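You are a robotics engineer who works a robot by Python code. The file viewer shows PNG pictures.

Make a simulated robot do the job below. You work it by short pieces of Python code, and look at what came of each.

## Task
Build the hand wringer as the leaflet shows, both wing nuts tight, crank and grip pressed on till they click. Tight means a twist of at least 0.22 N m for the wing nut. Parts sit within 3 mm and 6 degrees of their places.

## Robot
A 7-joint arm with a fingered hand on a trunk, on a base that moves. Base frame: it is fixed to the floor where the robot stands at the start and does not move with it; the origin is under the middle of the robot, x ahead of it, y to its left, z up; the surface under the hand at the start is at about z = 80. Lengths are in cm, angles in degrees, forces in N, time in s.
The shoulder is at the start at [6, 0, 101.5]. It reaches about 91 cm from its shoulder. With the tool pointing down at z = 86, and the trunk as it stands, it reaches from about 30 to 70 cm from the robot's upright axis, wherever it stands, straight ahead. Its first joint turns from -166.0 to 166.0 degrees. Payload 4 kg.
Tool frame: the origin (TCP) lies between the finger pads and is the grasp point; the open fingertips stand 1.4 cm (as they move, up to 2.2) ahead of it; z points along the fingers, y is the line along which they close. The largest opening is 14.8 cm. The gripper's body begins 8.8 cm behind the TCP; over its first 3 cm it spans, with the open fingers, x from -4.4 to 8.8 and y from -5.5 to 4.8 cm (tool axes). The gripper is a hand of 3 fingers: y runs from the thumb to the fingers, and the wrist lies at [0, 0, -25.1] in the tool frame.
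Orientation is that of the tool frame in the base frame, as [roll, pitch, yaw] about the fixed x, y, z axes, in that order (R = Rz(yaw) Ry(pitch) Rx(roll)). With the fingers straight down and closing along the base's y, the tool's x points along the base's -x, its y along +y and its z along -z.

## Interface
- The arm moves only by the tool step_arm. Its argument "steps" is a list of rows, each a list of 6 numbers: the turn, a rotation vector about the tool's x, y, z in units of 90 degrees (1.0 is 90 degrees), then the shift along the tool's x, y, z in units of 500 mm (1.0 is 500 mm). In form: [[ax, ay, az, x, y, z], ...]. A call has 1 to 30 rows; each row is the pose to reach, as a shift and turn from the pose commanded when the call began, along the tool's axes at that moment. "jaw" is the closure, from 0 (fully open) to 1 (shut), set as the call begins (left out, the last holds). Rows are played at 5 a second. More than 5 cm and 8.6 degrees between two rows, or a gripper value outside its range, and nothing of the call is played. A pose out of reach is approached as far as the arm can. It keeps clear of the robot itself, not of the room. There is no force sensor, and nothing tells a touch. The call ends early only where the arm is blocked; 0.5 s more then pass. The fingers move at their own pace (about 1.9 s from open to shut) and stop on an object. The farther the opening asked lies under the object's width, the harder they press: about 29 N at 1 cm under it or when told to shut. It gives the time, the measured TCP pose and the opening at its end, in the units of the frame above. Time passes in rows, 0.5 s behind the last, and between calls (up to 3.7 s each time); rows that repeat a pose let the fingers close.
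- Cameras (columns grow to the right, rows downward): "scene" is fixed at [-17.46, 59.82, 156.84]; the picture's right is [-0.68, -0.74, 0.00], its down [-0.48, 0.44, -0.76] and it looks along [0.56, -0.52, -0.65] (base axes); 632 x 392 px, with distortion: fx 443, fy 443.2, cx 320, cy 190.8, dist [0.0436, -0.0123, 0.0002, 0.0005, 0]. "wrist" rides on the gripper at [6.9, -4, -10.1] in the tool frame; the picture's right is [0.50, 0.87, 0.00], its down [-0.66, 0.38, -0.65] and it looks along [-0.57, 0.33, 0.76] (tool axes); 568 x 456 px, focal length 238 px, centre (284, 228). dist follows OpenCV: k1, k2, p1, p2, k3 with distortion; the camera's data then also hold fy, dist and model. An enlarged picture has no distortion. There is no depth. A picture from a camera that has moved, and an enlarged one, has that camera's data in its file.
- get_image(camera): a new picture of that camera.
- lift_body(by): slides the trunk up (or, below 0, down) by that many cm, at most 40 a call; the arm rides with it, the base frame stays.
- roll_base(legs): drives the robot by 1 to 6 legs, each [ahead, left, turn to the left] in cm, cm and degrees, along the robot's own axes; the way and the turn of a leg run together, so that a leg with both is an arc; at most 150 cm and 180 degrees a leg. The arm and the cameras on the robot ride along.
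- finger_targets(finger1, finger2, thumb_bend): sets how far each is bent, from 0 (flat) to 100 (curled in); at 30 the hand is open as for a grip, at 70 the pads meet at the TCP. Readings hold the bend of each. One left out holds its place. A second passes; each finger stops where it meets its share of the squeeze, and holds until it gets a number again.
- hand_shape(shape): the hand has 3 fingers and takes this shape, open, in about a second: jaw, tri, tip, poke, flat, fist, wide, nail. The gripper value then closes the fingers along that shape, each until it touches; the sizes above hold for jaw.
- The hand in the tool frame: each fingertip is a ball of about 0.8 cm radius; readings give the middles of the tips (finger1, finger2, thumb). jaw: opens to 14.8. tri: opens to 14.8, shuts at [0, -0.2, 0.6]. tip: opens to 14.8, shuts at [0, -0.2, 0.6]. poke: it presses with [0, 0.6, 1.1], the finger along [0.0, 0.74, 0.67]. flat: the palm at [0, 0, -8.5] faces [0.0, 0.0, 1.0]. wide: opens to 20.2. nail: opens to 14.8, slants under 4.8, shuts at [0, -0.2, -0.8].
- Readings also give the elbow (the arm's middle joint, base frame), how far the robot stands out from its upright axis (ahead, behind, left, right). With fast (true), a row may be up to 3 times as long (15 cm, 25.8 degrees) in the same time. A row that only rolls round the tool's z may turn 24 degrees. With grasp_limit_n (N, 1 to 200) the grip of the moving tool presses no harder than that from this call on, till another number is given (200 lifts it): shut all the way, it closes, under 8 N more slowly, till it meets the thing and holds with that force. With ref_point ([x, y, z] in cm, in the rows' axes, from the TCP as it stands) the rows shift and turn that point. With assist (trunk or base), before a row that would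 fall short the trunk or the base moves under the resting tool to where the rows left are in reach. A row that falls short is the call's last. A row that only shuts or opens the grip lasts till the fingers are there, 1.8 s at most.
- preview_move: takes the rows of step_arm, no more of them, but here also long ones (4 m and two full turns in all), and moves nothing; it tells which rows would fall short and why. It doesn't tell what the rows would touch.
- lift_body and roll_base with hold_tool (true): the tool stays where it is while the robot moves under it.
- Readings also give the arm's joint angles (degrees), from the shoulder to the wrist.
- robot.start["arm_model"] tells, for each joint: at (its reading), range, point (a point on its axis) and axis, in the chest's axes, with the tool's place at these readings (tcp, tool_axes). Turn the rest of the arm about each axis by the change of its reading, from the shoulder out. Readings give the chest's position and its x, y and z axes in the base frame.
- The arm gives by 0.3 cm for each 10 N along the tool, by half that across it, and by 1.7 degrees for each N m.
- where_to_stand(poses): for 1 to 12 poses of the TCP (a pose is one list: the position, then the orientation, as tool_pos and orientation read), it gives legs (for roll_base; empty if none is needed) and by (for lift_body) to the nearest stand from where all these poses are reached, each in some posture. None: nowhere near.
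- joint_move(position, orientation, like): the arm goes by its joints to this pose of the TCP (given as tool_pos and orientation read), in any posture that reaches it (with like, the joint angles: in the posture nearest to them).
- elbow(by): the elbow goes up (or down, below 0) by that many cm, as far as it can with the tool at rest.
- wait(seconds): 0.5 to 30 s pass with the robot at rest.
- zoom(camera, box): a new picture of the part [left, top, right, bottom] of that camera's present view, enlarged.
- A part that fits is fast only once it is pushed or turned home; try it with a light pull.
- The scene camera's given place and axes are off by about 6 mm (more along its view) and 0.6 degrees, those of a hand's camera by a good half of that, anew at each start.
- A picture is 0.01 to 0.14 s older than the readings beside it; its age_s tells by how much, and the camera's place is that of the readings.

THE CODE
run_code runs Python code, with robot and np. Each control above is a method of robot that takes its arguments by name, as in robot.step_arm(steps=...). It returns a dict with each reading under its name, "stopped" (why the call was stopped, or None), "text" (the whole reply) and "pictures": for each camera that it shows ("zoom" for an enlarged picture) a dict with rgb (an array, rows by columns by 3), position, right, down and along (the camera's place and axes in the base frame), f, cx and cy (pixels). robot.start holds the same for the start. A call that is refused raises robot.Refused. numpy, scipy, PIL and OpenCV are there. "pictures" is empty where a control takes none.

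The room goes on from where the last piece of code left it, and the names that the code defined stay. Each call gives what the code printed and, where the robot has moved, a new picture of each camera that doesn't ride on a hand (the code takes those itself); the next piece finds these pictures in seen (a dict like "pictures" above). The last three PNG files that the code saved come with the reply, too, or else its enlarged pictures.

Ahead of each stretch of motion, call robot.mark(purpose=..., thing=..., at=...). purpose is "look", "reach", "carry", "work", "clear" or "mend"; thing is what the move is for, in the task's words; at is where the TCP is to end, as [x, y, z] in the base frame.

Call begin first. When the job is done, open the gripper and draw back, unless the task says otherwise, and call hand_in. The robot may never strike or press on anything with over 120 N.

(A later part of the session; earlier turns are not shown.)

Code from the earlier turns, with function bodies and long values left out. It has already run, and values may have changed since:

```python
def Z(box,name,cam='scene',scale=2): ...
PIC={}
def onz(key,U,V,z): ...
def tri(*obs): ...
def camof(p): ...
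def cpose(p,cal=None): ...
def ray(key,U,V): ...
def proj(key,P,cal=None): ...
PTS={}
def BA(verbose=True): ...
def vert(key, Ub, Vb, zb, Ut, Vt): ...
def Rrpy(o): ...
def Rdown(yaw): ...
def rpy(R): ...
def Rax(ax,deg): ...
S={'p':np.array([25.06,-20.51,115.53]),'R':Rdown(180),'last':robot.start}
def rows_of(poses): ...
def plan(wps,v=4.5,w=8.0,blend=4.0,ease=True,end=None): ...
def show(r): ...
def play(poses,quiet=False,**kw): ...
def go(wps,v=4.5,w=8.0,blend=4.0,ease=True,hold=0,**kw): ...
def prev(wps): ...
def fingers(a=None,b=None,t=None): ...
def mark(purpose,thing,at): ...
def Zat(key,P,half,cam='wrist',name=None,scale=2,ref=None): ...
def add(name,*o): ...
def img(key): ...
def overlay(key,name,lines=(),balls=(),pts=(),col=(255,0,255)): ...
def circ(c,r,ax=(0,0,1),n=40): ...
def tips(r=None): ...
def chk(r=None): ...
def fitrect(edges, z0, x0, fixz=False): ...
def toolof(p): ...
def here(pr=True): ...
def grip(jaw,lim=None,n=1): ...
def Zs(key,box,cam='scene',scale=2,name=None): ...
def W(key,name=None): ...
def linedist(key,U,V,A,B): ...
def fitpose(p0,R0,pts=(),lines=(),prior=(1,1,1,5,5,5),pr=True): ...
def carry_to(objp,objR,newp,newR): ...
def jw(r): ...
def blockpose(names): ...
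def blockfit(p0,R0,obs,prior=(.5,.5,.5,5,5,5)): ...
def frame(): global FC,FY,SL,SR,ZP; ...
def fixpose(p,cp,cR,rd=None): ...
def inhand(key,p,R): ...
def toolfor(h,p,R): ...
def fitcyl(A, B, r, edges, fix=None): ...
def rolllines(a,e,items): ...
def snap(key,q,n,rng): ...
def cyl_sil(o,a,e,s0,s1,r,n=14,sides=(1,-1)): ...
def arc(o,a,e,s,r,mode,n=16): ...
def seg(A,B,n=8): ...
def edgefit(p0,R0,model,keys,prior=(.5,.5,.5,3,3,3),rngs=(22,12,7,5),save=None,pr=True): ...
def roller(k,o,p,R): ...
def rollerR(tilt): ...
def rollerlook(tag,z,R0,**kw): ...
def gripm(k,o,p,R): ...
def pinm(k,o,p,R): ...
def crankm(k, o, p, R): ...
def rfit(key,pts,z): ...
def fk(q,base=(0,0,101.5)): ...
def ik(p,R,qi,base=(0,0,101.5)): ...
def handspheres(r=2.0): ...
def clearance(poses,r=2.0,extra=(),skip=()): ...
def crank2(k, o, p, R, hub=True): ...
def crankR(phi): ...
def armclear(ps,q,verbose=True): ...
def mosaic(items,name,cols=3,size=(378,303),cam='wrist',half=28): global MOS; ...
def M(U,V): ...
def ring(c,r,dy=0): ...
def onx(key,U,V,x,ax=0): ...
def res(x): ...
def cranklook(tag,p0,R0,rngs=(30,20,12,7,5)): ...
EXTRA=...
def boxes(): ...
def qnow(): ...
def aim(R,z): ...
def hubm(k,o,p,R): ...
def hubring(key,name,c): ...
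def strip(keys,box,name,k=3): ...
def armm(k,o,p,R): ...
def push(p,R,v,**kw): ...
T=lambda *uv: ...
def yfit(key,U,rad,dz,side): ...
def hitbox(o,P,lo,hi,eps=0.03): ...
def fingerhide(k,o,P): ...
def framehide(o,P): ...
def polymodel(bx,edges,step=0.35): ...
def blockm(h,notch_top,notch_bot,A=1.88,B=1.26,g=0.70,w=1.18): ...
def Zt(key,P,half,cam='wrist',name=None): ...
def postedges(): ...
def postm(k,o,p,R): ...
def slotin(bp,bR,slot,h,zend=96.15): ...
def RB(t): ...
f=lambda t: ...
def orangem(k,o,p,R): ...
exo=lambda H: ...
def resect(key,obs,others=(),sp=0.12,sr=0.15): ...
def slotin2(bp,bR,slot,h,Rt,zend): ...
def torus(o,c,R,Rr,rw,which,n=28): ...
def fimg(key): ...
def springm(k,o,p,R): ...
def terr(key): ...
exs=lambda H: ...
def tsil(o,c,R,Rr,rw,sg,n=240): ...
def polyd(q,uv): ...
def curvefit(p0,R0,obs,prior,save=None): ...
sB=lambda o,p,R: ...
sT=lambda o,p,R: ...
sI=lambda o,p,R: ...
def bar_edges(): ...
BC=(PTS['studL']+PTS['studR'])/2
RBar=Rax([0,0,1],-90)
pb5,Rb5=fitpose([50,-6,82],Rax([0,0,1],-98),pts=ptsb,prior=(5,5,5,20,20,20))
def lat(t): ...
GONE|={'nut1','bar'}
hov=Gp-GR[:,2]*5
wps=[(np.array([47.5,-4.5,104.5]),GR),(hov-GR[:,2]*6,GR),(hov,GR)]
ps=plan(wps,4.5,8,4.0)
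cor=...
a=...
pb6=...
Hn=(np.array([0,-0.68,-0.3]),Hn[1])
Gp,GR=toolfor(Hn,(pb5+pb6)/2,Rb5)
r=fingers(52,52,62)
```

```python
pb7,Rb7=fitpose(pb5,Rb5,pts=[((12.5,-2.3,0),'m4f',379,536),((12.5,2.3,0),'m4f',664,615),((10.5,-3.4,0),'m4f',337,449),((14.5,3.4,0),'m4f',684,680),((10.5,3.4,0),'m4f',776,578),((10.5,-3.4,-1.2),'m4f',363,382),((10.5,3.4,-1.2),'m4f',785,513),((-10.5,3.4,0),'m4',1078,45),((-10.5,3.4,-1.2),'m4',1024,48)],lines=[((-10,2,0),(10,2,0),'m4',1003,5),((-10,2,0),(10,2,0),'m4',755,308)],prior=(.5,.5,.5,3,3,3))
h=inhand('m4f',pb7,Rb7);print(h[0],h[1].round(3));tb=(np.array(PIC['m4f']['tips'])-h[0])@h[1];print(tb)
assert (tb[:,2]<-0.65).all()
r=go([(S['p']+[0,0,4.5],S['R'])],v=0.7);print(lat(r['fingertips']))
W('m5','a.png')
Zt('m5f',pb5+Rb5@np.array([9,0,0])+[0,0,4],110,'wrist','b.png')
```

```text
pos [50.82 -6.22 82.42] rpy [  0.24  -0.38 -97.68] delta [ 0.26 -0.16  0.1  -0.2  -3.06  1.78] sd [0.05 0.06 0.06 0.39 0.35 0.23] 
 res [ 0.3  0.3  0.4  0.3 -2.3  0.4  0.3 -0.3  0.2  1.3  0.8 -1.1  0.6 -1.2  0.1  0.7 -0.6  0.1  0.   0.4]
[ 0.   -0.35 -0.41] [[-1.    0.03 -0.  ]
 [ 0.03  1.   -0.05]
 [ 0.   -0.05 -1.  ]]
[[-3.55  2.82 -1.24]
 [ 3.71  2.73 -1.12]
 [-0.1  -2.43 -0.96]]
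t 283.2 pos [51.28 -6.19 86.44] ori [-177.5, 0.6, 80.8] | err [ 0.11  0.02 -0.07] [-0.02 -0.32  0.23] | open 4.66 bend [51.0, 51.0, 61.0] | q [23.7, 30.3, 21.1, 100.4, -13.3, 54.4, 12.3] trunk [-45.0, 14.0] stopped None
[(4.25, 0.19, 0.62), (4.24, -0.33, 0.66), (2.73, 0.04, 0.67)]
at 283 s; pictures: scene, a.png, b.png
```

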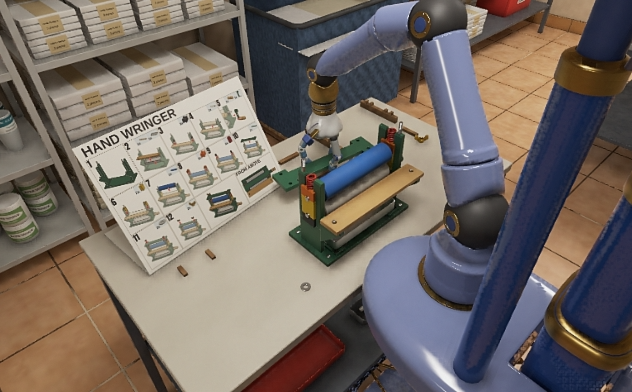

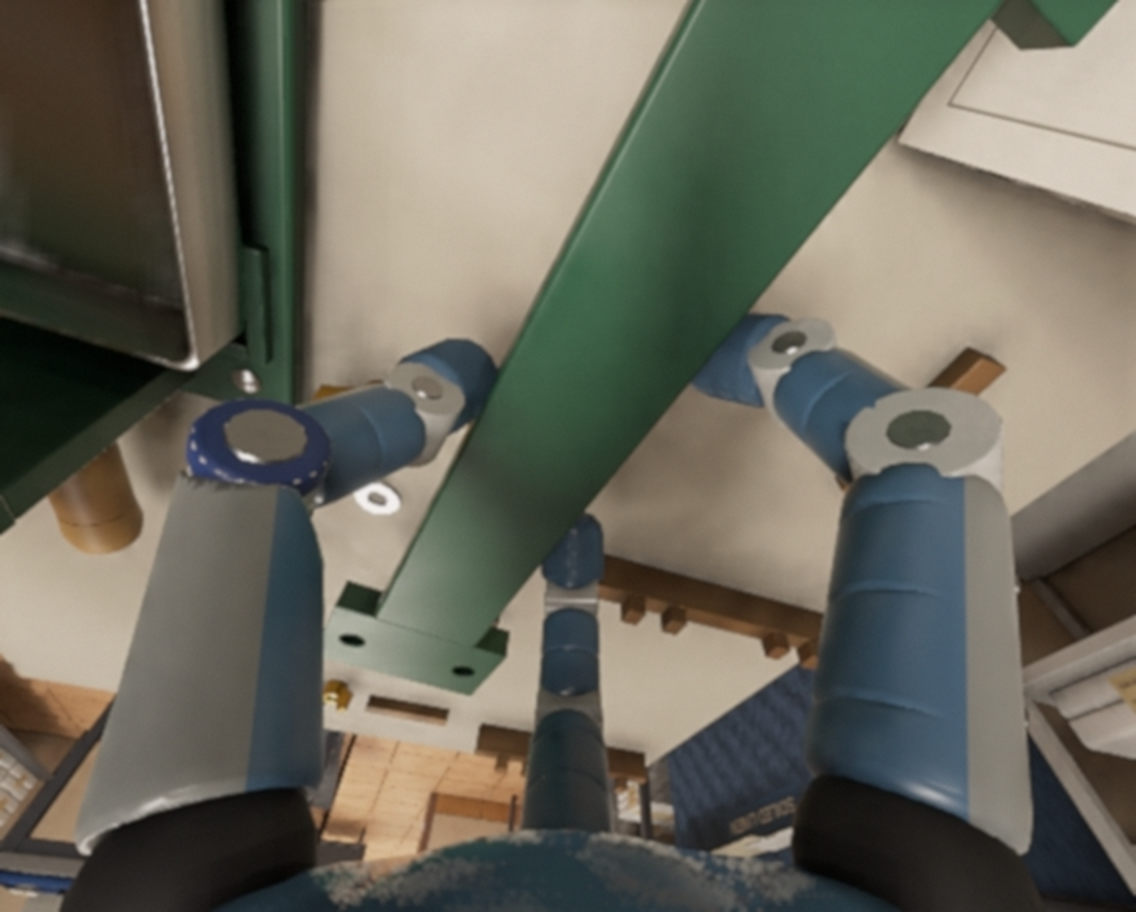

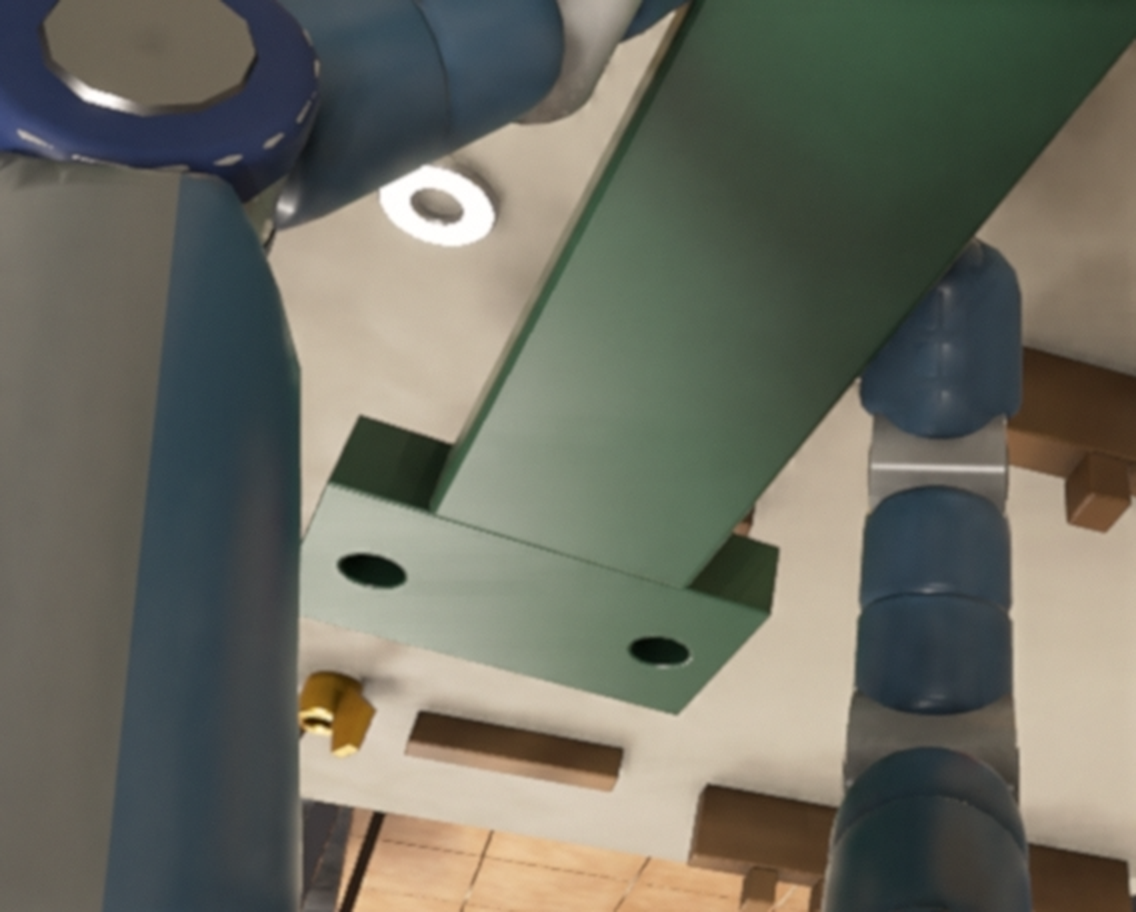

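```python
pb8,Rb8=fitpose(pb7+[0,0,4.4],Rb7,pts=[((12.5,-2.3,0),'m5f',372,570),((12.5,2.3,0),'m5f',659,651),((10.5,-3.4,0),'m5f',329,482),((14.5,3.4,0),'m5f',679,715),((10.5,3.4,0),'m5f',771,613),((10.5,-3.4,-1.2),'m5f',360,415),((10.5,3.4,-1.2),'m5f',779,547),((-10.5,3.4,0),'m5',1072,46),((-10.5,3.4,-1.2),'m5',1021,49)],lines=[((-10,2,0),(10,2,0),'m5',1001,5),((-10,2,0),(10,2,0),'m5',755,308)],prior=(.5,.5,.5,3,3,3))
HB=inhand('m5f',pb8,Rb8);print(HB[0],HB[1].round(3));print((np.array(PIC['m5f']['tips'])-HB[0])@HB[1])
tp,tR=toolfor(HB,[BC[0],BC[1],107.0],RBar);print(tp,rpy(tR))
wps=[(np.array([49.5,-5.2,108.5]),tR),(tp+[2,-0.8,1.8],tR),(tp,tR,1.5)]
ps=plan(wps,2.8,5,5.0)
exb=[(HB[0]+HB[1]@np.array([x,y,-0.6]),0.7) for x in (-14,-11,11,14) for y in (-2.9,0,2.9)]+[(HB[0]+HB[1]@np.array([x,y,-0.6]),0.7) for x in np.arange(-9,10,2) for y in (-1.4,1.4)]
clearance(ps,3.6,exb)
r=robot.preview_move(steps=rows_of(ps));print(r['text'][:60])
a=armclear(ps,qnow(),False);print(min(x[2] for x in a))
mark('carry','top bar',toolfor(HB,[BC[0],BC[1],102.22],RBar)[0])
r=play(ps);print(lat(r['fingertips']))
W('m6','a.png')
Zt('m6r',[34.5,-11.9,105],60,'wrist','b.png')
Zt('m6l',[36,13.1,105],22,'scene','c.png')
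```

```text
pos [50.86 -6.15 86.88] rpy [  0.39  -0.71 -97.78] delta [ 0.05  0.08  0.06 -0.34 -0.11 -0.1 ] sd [0.05 0.06 0.06 0.39 0.35 0.23] 
 res [ 0.7  0.3  0.1 -0.2 -1.3  0.5 -0.1 -0.   0.   1.2 -0.1 -1.2  1.  -0.8  0.5  0.9 -0.7  0.1  0.2  0.8]
[-0.   -0.36 -0.38] [[-1.    0.03  0.  ]
 [ 0.03  1.   -0.05]
 [-0.   -0.05 -1.  ]]
[[-3.52  2.69 -1.14]
 [ 3.58  2.62 -1.2 ]
 [-0.11 -2.42 -0.93]]
[ 35.68   0.6  106.6 ] [-176.96   -0.14   88.51]
{'studL': (1.9, 14), 'studR': (1.9, 14), 'leaflet': (0.5, 0)} 15
every row is in reach
fingertips at the last pose, as now be
13.4
t 286.7 pos [ 35.75   0.49 106.56] ori [-177.3, -0.3, 88.4] | err [ 0.07 -0.11 -0.04] [ 0.15 -0.34 -0.11] | open 4.69 bend [51.0, 51.0, 61.0] | q [29.2, -9.6, 26.1, 111.6, 4.4, 79.9, -2.8] trunk [-45.0, 14.0] stopped None
[(4.25, 0.19, 0.62), (4.25, -0.28, 0.49), (2.73, 0.04, 0.67)]
at 287 s; pictures: scene, a.png, b.png, c.png
```

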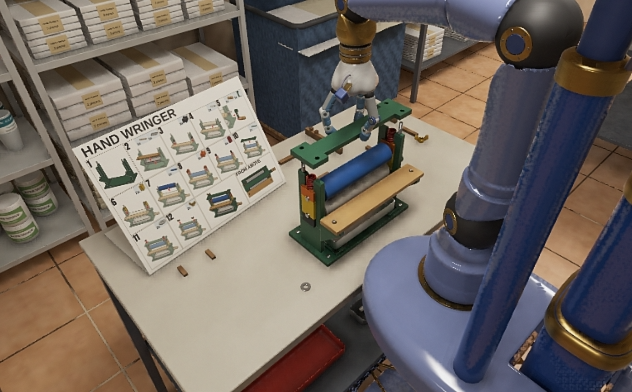

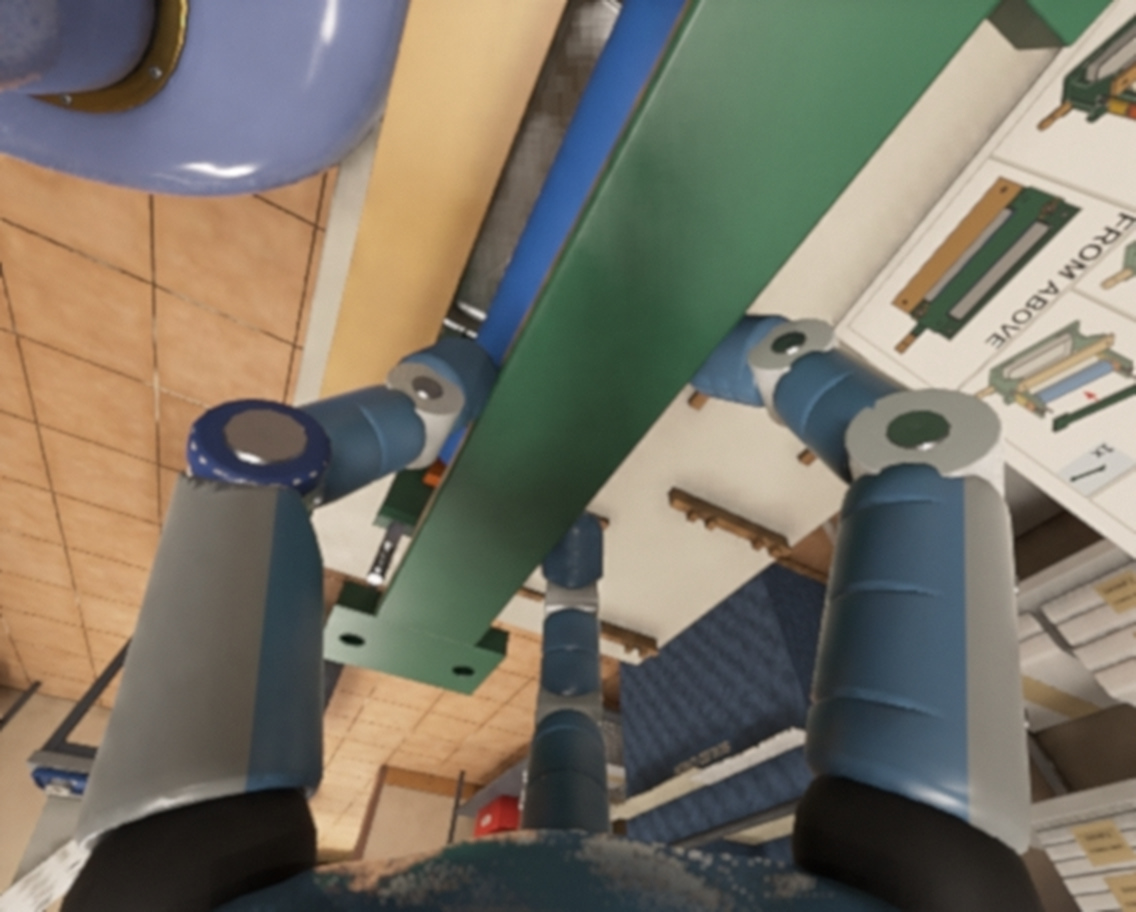

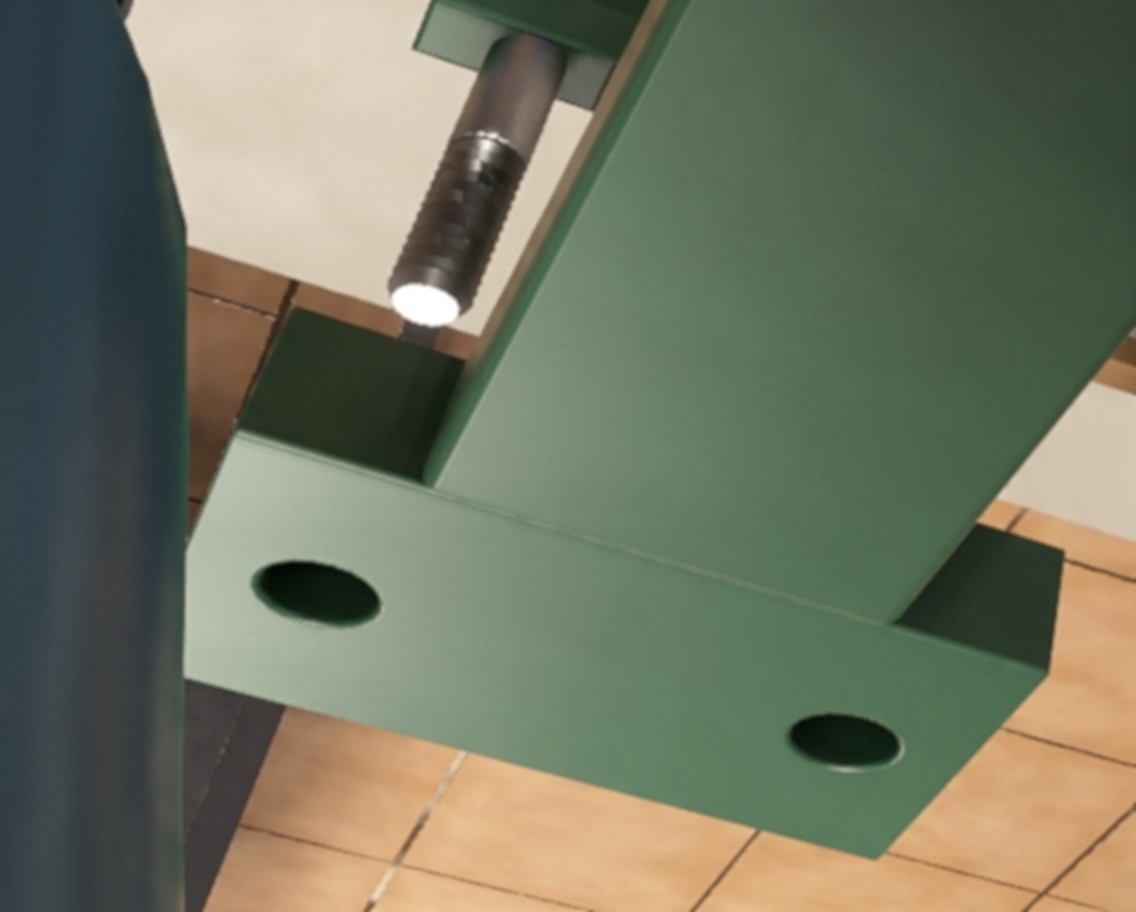

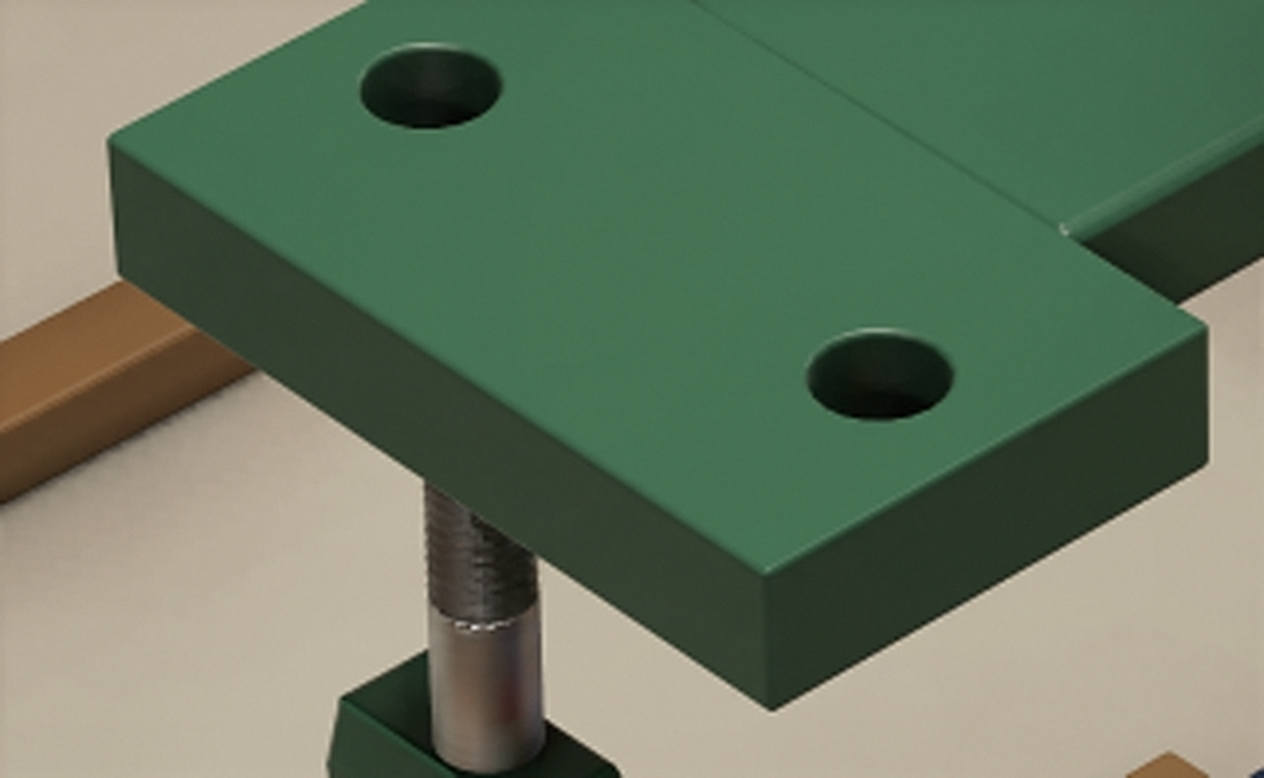

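```python
Zt('m6q',[35,-11.9,104.5],22,'scene','a.png')
print(proj('b5sl',PTS['studL']),(500,346), proj('m6r',PTS['studR']),(425,304), proj('m6q',PTS['studR']))
print(proj('m1s',PTS['studR']),proj('m1s',PTS['studL']), proj('b3s',PTS['studR']), proj('b5r',PTS['studR']),(398,367))
Zs('sR',[392,114,410,126],'scene',name='b.png')
```

```text
[499.62 347.48] (500, 346) [440.8  302.45] (425, 304) [825.81 529.7 ]
[1028.72   71.9 ] [440.77 291.35] [355.8    3.01] [407.5  370.48] (398, 367)
at 287 s; pictures: a.png, b.png
```

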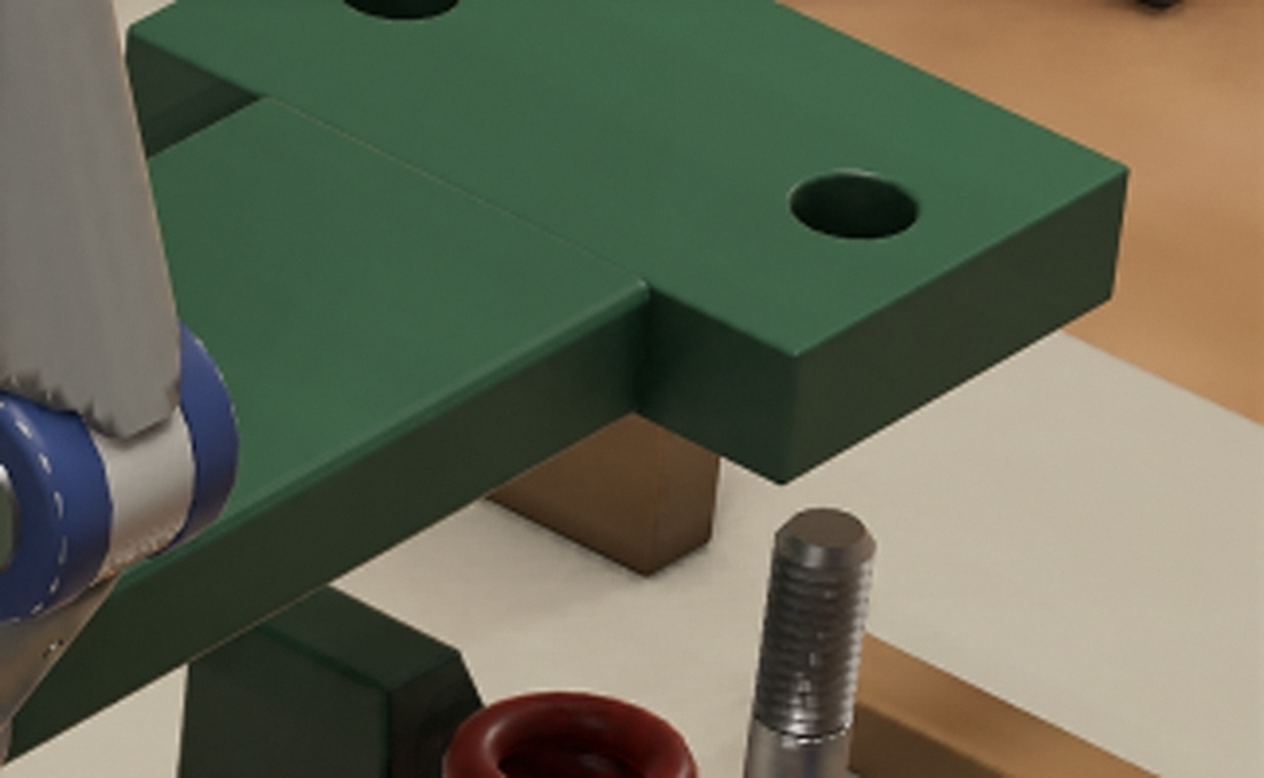

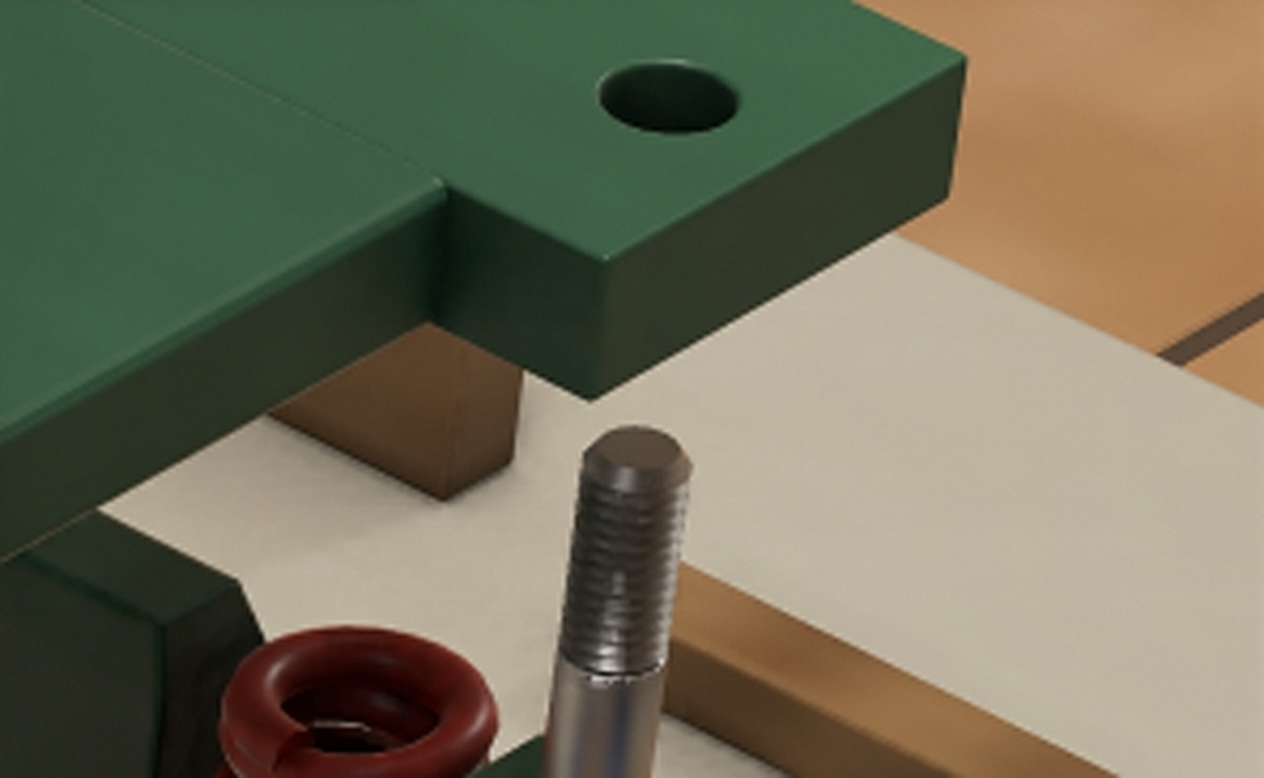

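```python
resect('m6r',[(PTS['studR'],425,304)],others=['m6'])
pts9=[((12.5,-2.3,0),'m6r',316,593),((12.5,2.3,0),'m6r',846,741),((10.5,-3.4,0),'m6r',237,431),((14.5,3.4,0),'m6r',877,859),((10.5,3.4,0),'m6r',1049,672),((10.5,-3.4,-1.2),'m6r',294,307),((10.5,3.4,-1.2),'m6r',1064,550),((-10.5,3.4,0),'m6',1066,45),((-10.5,3.4,-1.2),'m6',1017,49),
((-12.5,2.3,0),'m6l',431,86),((-12.5,-2.3,0),'m6l',881,374),((-14.5,3.4,0),'m6l',107,138),((-14.5,-3.4,0),'m6l',767,572),((-10.5,-3.4,0),'m6l',1208,325),((-14.5,-3.4,-1.2),'m6l',772,712),((-14.5,3.4,-1.2),'m6l',118,273),((-10.5,-3.4,-1.2),'m6l',1208,464),
((12.5,-2.3,0),'m6q',854,204),((10.5,-3.4,0),'m6q',795,354),((14.5,-3.4,0),'m6q',1129,169),((10.5,-3.4,-1.2),'m6q',781,485),((14.5,-3.4,-1.2),'m6q',1112,297),((10.5,3.4,0),'m6q',129,28)]
pb9,Rb9=fitpose([BC[0],BC[1],107],RBar,pts=pts9,prior=(.5,.5,.5,3,3,3))
for L,s in (((-12.5,2.3,-1.2),'studL'),((12.5,-2.3,-1.2),'studR')): print(s,pb9+Rb9@np.array(L)-PTS[s])
print('tri R hole',tri(('m6r',316,593),('m6q',854,204)))
print(terr('m6r'))
```

```text
dp [ 0.1   0.02 -0.03  0.03 -0.03  0.05] [ 0.2 -0. ]
pos [ 35.55   0.66 106.72] rpy [ -0.17  -0.83 -90.58] delta [ 0.21  0.05 -0.28 -0.82  0.17 -0.59] sd [0.02 0.02 0.02 0.05 0.14 0.05] 
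 res [ 0.2  0.6 -0.7 -0.  -1.2  0.2 -0.1  0.9  0.7  0.5 -0.3 -1.4  1.1 -1.6  0.8  1.9 -0.6  0.9  0.  -0.2 -0.  -0.2 -0.7 -0.7 -0.  -0.   1.1 -0.9 -0.   1.1 -0.8
  1.1  1.3  0.2 -0.2  0.   0.3 -0.2  0.8 -1.2 -0.2  1.3  0.5  0.7 -1.6 -0.3]
studL [0.33 0.01 1.3 ]
studR [0.09 0.06 1.68]
tri R hole (array([ 33.11, -11.81, 106.91]), [0.009838743004910614, 0.009838743004911938])
[ 0.01 -0.09 -0.1 ]
at 287 s; pictures: none, as the robot has not moved
```

```python
tp,tR=carry_to(pb9,Rb9,np.array([BC[0],BC[1],105.55]),RBar);print(tp,rpy(tR))
go([(tp,tR)],v=0.6)
Zt('m7r',[34.5,-11.9,105],60,'wrist','a.png')
Zt('m7l',[36,13.1,104.2],22,'scene','b.png')
Zt('m7q',[35,-11.9,104.2],22,'scene','c.png')
W('m7')
```

```text
[ 35.47   0.55 105.42] [-177.12   -0.97   89.1 ]
t 287.8 pos [ 35.44   0.5  105.47] ori [-177.1, -0.9, 88.9] | err [-0.03 -0.05  0.05] [-0.07  0.02 -0.2 ] | open 4.69 bend [51.0, 51.0, 61.0] | q [29.1, -9.8, 25.6, 113.6, 5.1, 78.2, -4.0] trunk [-45.0, 14.0] stopped None
at 288 s; pictures: scene, a.png, b.png, c.png
```

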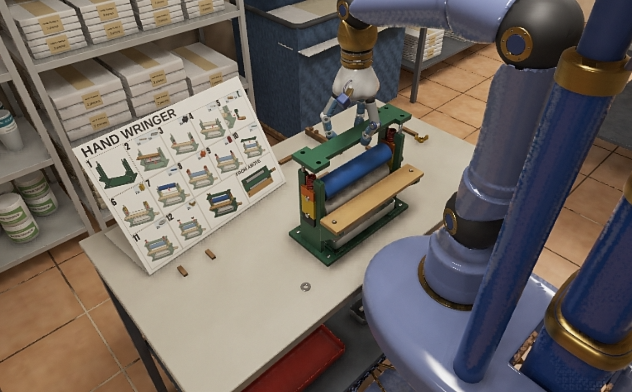

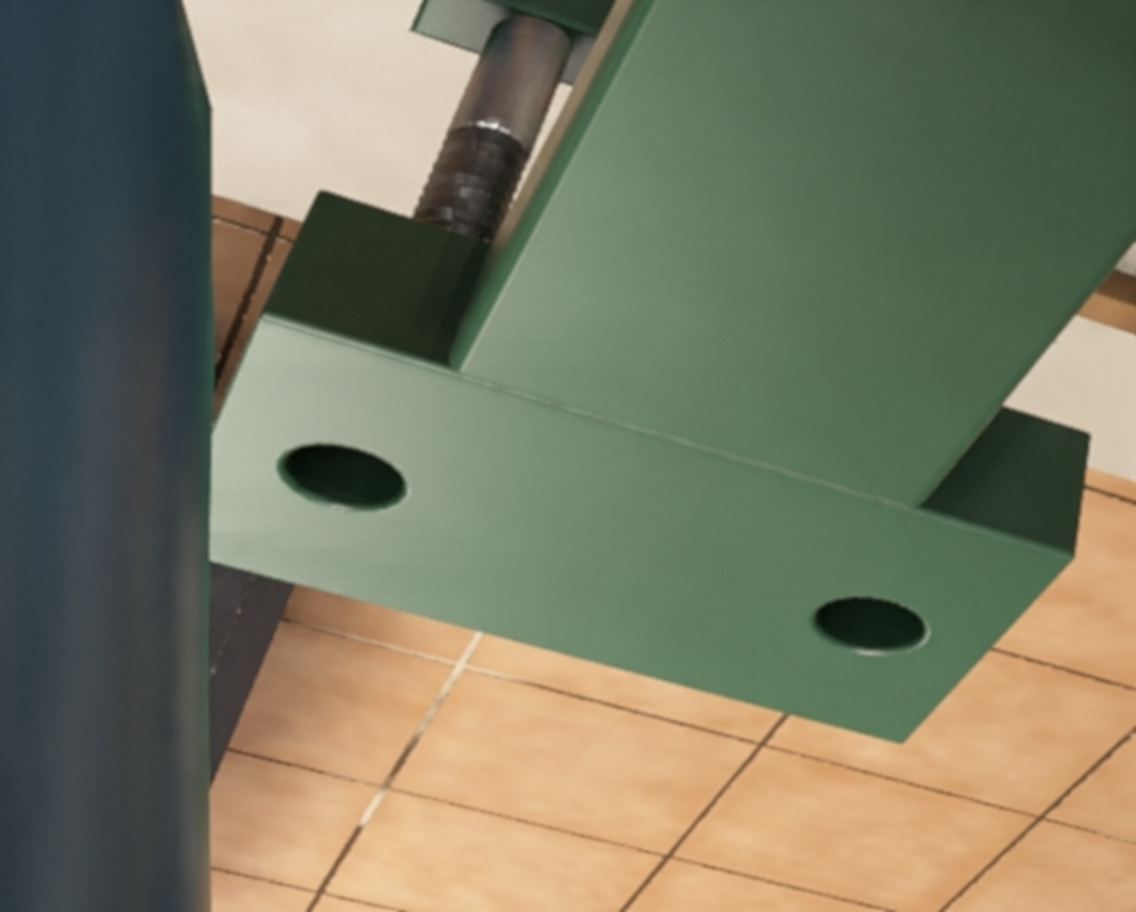

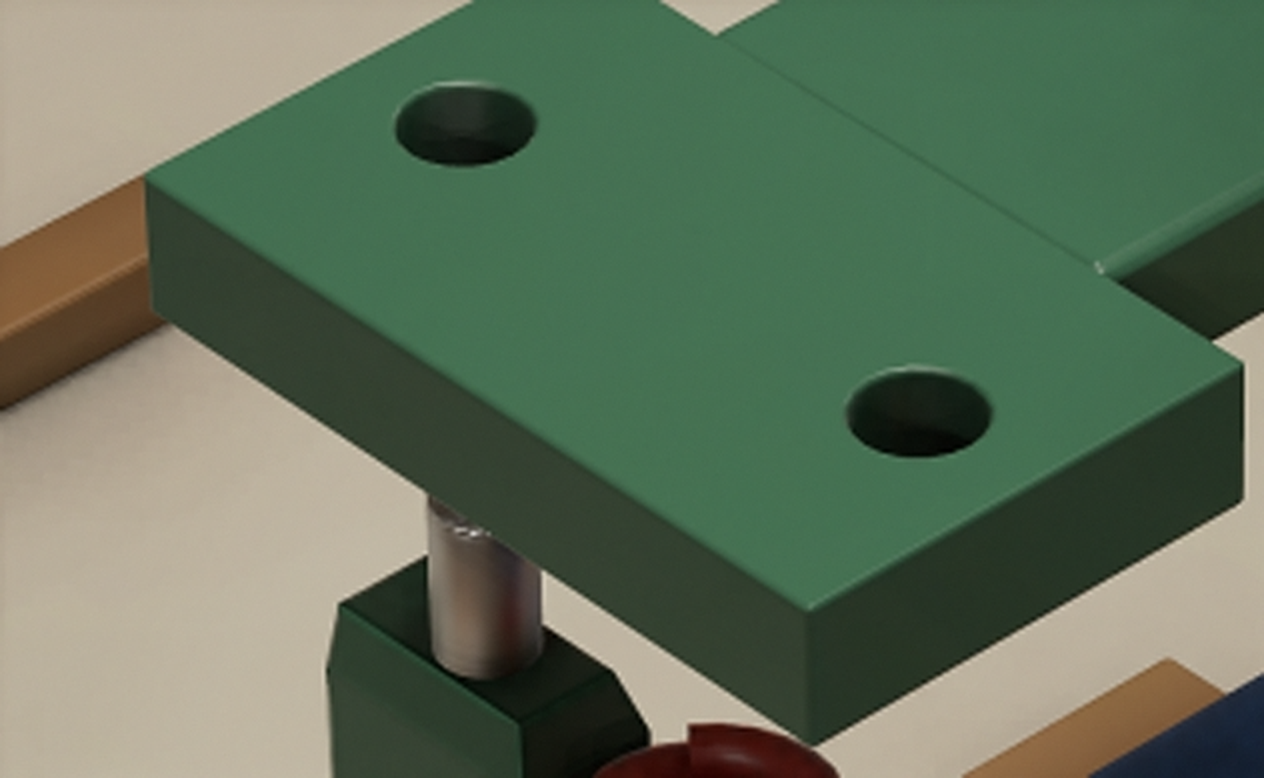

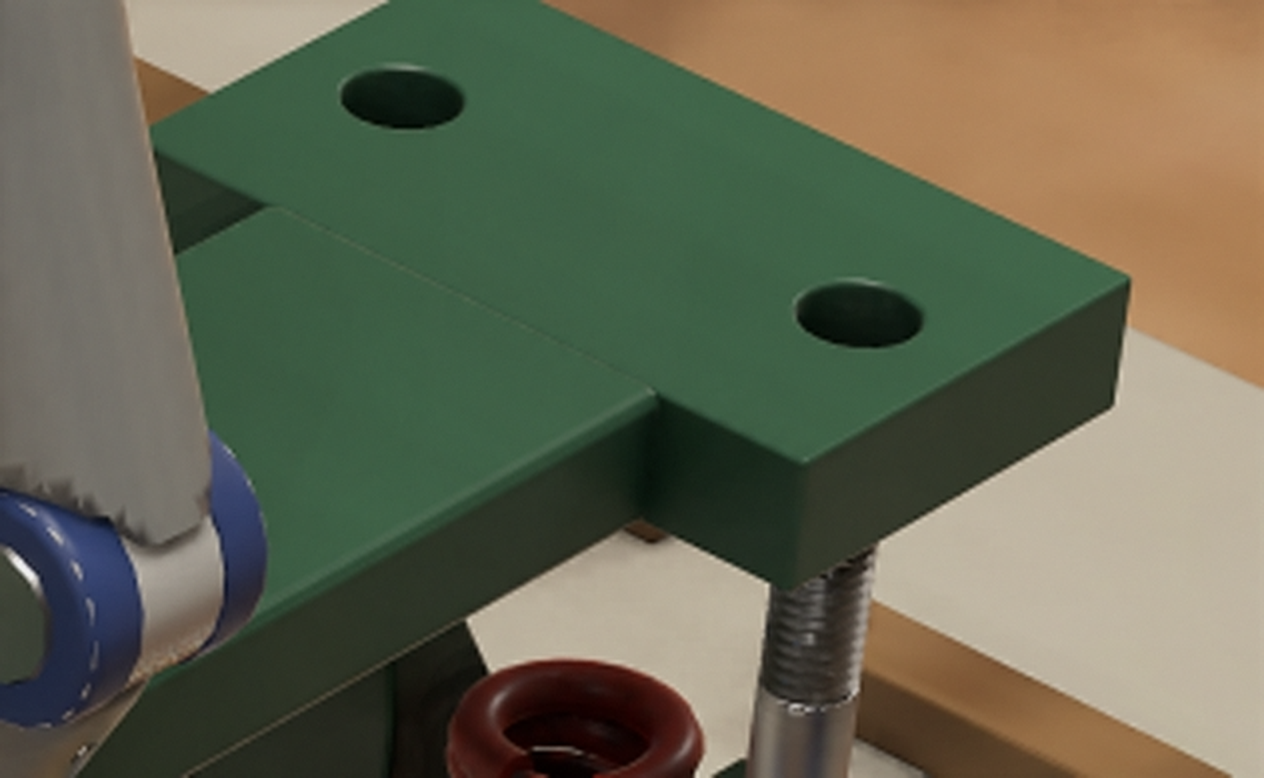

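```python
def pix(k1,U,V,k2):  # not used
    pass
# stud ring (thread end) as reference for the wrist camera
o,d=ray('m6r',488,141);ring_=o+d*((np.array([33.03,-11.89])-o[:2])@d[:2])/(d[:2]@d[:2]);print('ring',ring_)
resect('m7r',[(ring_,488,133)],others=['m7'])
pts10=[((12.5,-2.3,0),'m7r',342,477),((12.5,2.3,0),'m7r',871,625),((10.5,-3.4,0),'m7r',263,313),((14.5,3.4,0),'m7r',902,743),((10.5,3.4,0),'m7r',1074,556),((10.5,-3.4,-1.2),'m7r',321,190),((10.5,3.4,-1.2),'m7r',1090,434),
((-12.5,2.3,0),'m7l',466,123),((-12.5,-2.3,0),'m7l',919,411),((-14.5,3.4,0),'m7l',145,176),((-14.5,-3.4,0),'m7l',808,609),((-10.5,-3.4,0),'m7l',1244,363),((-14.5,-3.4,-1.2),'m7l',812,748),((-14.5,3.4,-1.2),'m7l',153,309),((-10.5,-3.4,-1.2),'m7l',1243,501),
((12.5,-2.3,0),'m7q',860,313),((12.5,2.3,0),'m7q',403,96),((10.5,-3.4,0),'m7q',804,462),((14.5,-3.4,0),'m7q',1131,278),((10.5,-3.4,-1.2),'m7q',790,592),((14.5,-3.4,-1.2),'m7q',1113,406)]
pb10,Rb10=fitpose([BC[0],BC[1],105.6],RBar,pts=pts10,prior=(.5,.5,.5,3,3,3))
for L,s in (((-12.5,2.3,-1.2),'studL'),((12.5,-2.3,-1.2),'studR')): print(s,pb10+Rb10@np.array(L)-PTS[s])
print('tri R hole',tri(('m7r',342,477),('m7q',860,313)))
```

```text
ring [ 32.98 -11.89 102.11]
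dp [ 0.07  0.03 -0.04  0.04 -0.03  0.04] [ 0.2 -0. ]
pos [ 35.31   0.64 105.64] rpy [ -0.36  -0.17 -90.16] delta [-0.02  0.03  0.04 -0.16  0.36 -0.16] sd [0.02 0.03 0.03 0.05 0.15 0.06] 
 res [ 0.6  1.4 -0.3  0.5 -0.7  1.5  0.1  1.3  1.   1.  -0.1 -0.3  1.1 -1.  -0.1  0.  -0.2 -0.2 -1.  -0.8 -0.1 -0.3  0.8 -1.  -0.2  0.9 -0.8  1.3  0.9  0.1 -0.2
  0.6  0.   1.   0.2  0.4  1.2 -0.5 -0.4  1.9  1.   1.3]
studL [-0.    0.02  0.36]
studR [-0.06  0.03  0.47]
tri R hole (array([ 32.95, -11.82, 105.71]), [0.02867240773003831, 0.028672407730031848])
at 288 s; pictures: none, as the robot has not moved
```

```python
r=go([(S['p']+[0.02,-0.02,-3.38],S['R'])],v=0.6);print(lat(r['fingertips']))
Zt('m8r',[34.5,-11.9,102],60,'wrist','a.png')
Zt('m8l',[36,13.1,101.5],22,'scene','b.png')
Zt('m8q',[35,-11.9,101.5],22,'scene','c.png')
```

```text
t 289.7 pos [ 35.46   0.56 101.99] ori [-177.1, -0.9, 88.9] | err [-0.03  0.03 -0.05] [-0.07  0.02 -0.2 ] | open 4.69 bend [51.0, 51.0, 61.0] | q [28.6, -8.4, 25.9, 118.6, 4.7, 71.9, -3.5] trunk [-45.0, 14.0] stopped None
[(4.25, 0.19, 0.62), (4.25, -0.28, 0.49), (2.73, 0.04, 0.67)]
at 290 s; pictures: scene, a.png, b.png, c.png
```

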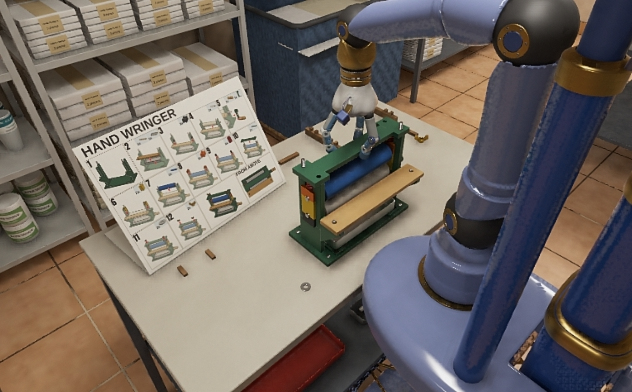

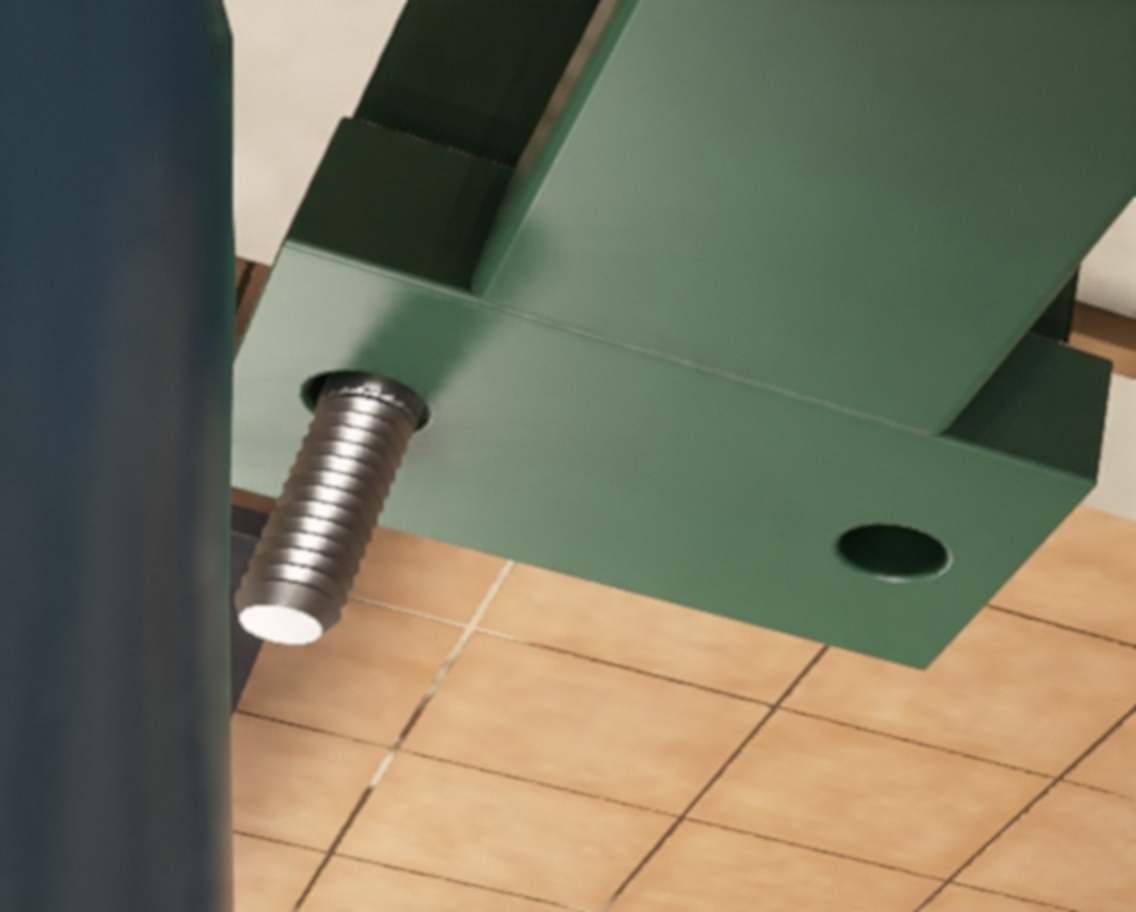

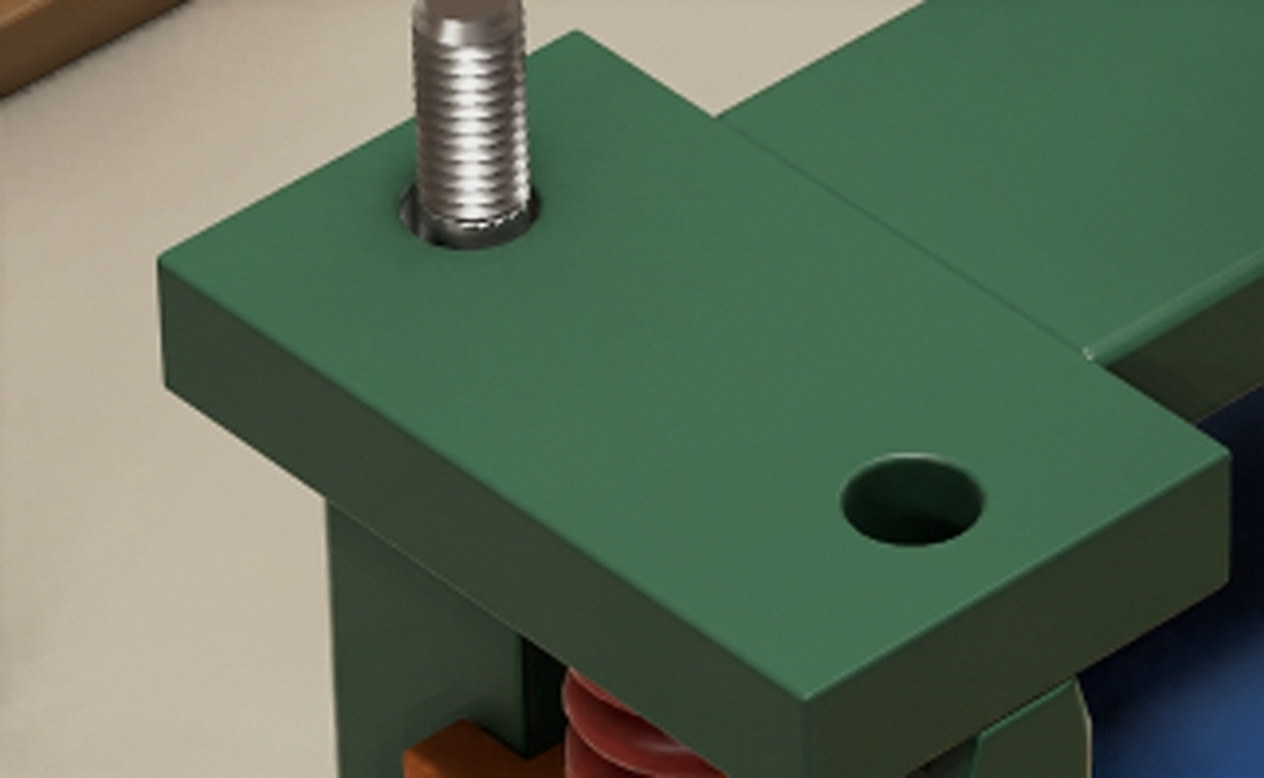

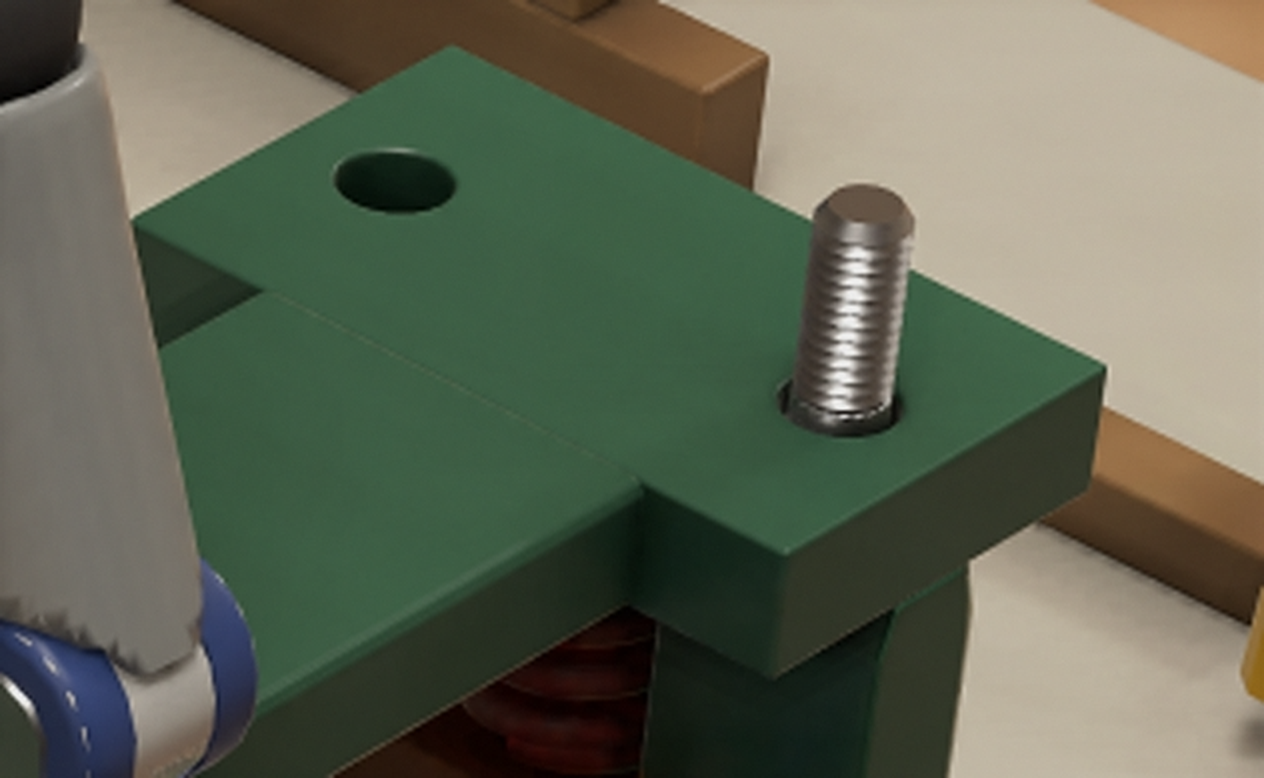

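```python
mark('clear','top bar',S['p']+[0,0,5])
r=robot.hand_shape(shape='nail');S['last']=r;show(r);print(r['fingertips'],r['shape'])
EXTRA['topbar']=([33.3,-10,101],[37.35,11.2,102.25]);EXTRA['padL']=([31.9,11.1,101],[38.75,15.1,102.25]);EXTRA['padR']=([31.9,-13.9,101],[38.75,-9.9,102.25])
Zt('m9l',[36,13.1,101.5],22,'scene','a.png')
Zt('m9q',[35,-11.9,101.5],22,'scene','b.png')
Zt('wl0',PTS['washL'],8,'scene','c.png')
Rw=Rdown(120)
wl=np.array(PTS['washL']);print(wl)
wps=[(S['p']+[0,0,4.6],S['R'],3.0),(np.array([31.5,15,108]),Rdown(110)),(np.array([wl[0],wl[1]+0.8,102]),Rw),(np.array([wl[0],wl[1],84.0]),Rw)]
ps=plan(wps,4.5,8,4.0)
clearance(ps[:3],8.2);clearance(ps[3:7],5.5);clearance(ps[7:]+[(np.array([wl[0],wl[1],81.0]),Rw)],3.0)
r=robot.preview_move(steps=rows_of(ps+[(np.array([wl[0],wl[1],81.0]),Rw)]));print(r['text'][:200])
a=armclear(ps,qnow(),False);print(min(x[2] for x in a))
for p_,R_ in ps: print(p_)
```

```text
t 290.6 pos [ 35.47   0.57 101.94] ori [-177.1, -0.9, 88.9] | err [-0.02  0.04 -0.1 ] [-0.07  0.02 -0.2 ] | open 14.7 bend [31.0, 31.0, 31.0] | q [28.6, -8.3, 26.0, 118.6, 4.7, 71.9, -3.4] trunk [-45.0, 14.0] stopped None
[[7.02, 4.02, 0.68], [-7.01, 4.11, 0.67], [0.04, -8.06, 0.69]] nail
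[27.94 21.8  80.32]
{'studL': (1.6, 2), 'postsprings': (2.5, 0), 'topbar': (1.3, 0), 'padL': (2.9, 0), 'padR': (2.5, 0)} 3
{'cheekL': (3.4, 2), 'studL': (2.1, 2), 'postsprings': (3.2, 3), 'topbar': (3.6, 2), 'padL': (2.0, 3)} 4
{'board': (2.1, 5), 'table': (-0.5, 5), 'padL': (3.1, 2)} 6
every row is in reach
fingertips at the last pose, as now bent (base frame): [[27.9, 29.8, 80.3], [35.0, 17.7, 80.3], [20.9, 17.7, 80.3]]
7.5
[ 35.49   0.53 103.66]
[ 35.26   1.35 106.45]
[ 34.12   5.51 107.11]
[ 32.95   9.74 107.51]
[ 31.71  13.95 107.53]
[ 30.23  17.71 105.85]
[ 28.76  20.85 103.15]
[27.98 22.4  99.19]
[27.94 22.27 94.78]
[27.94 22.08 90.38]
[27.94 21.88 85.98]
[27.94 21.8  84.  ]
at 291 s; pictures: scene, a.png, b.png, c.png
```

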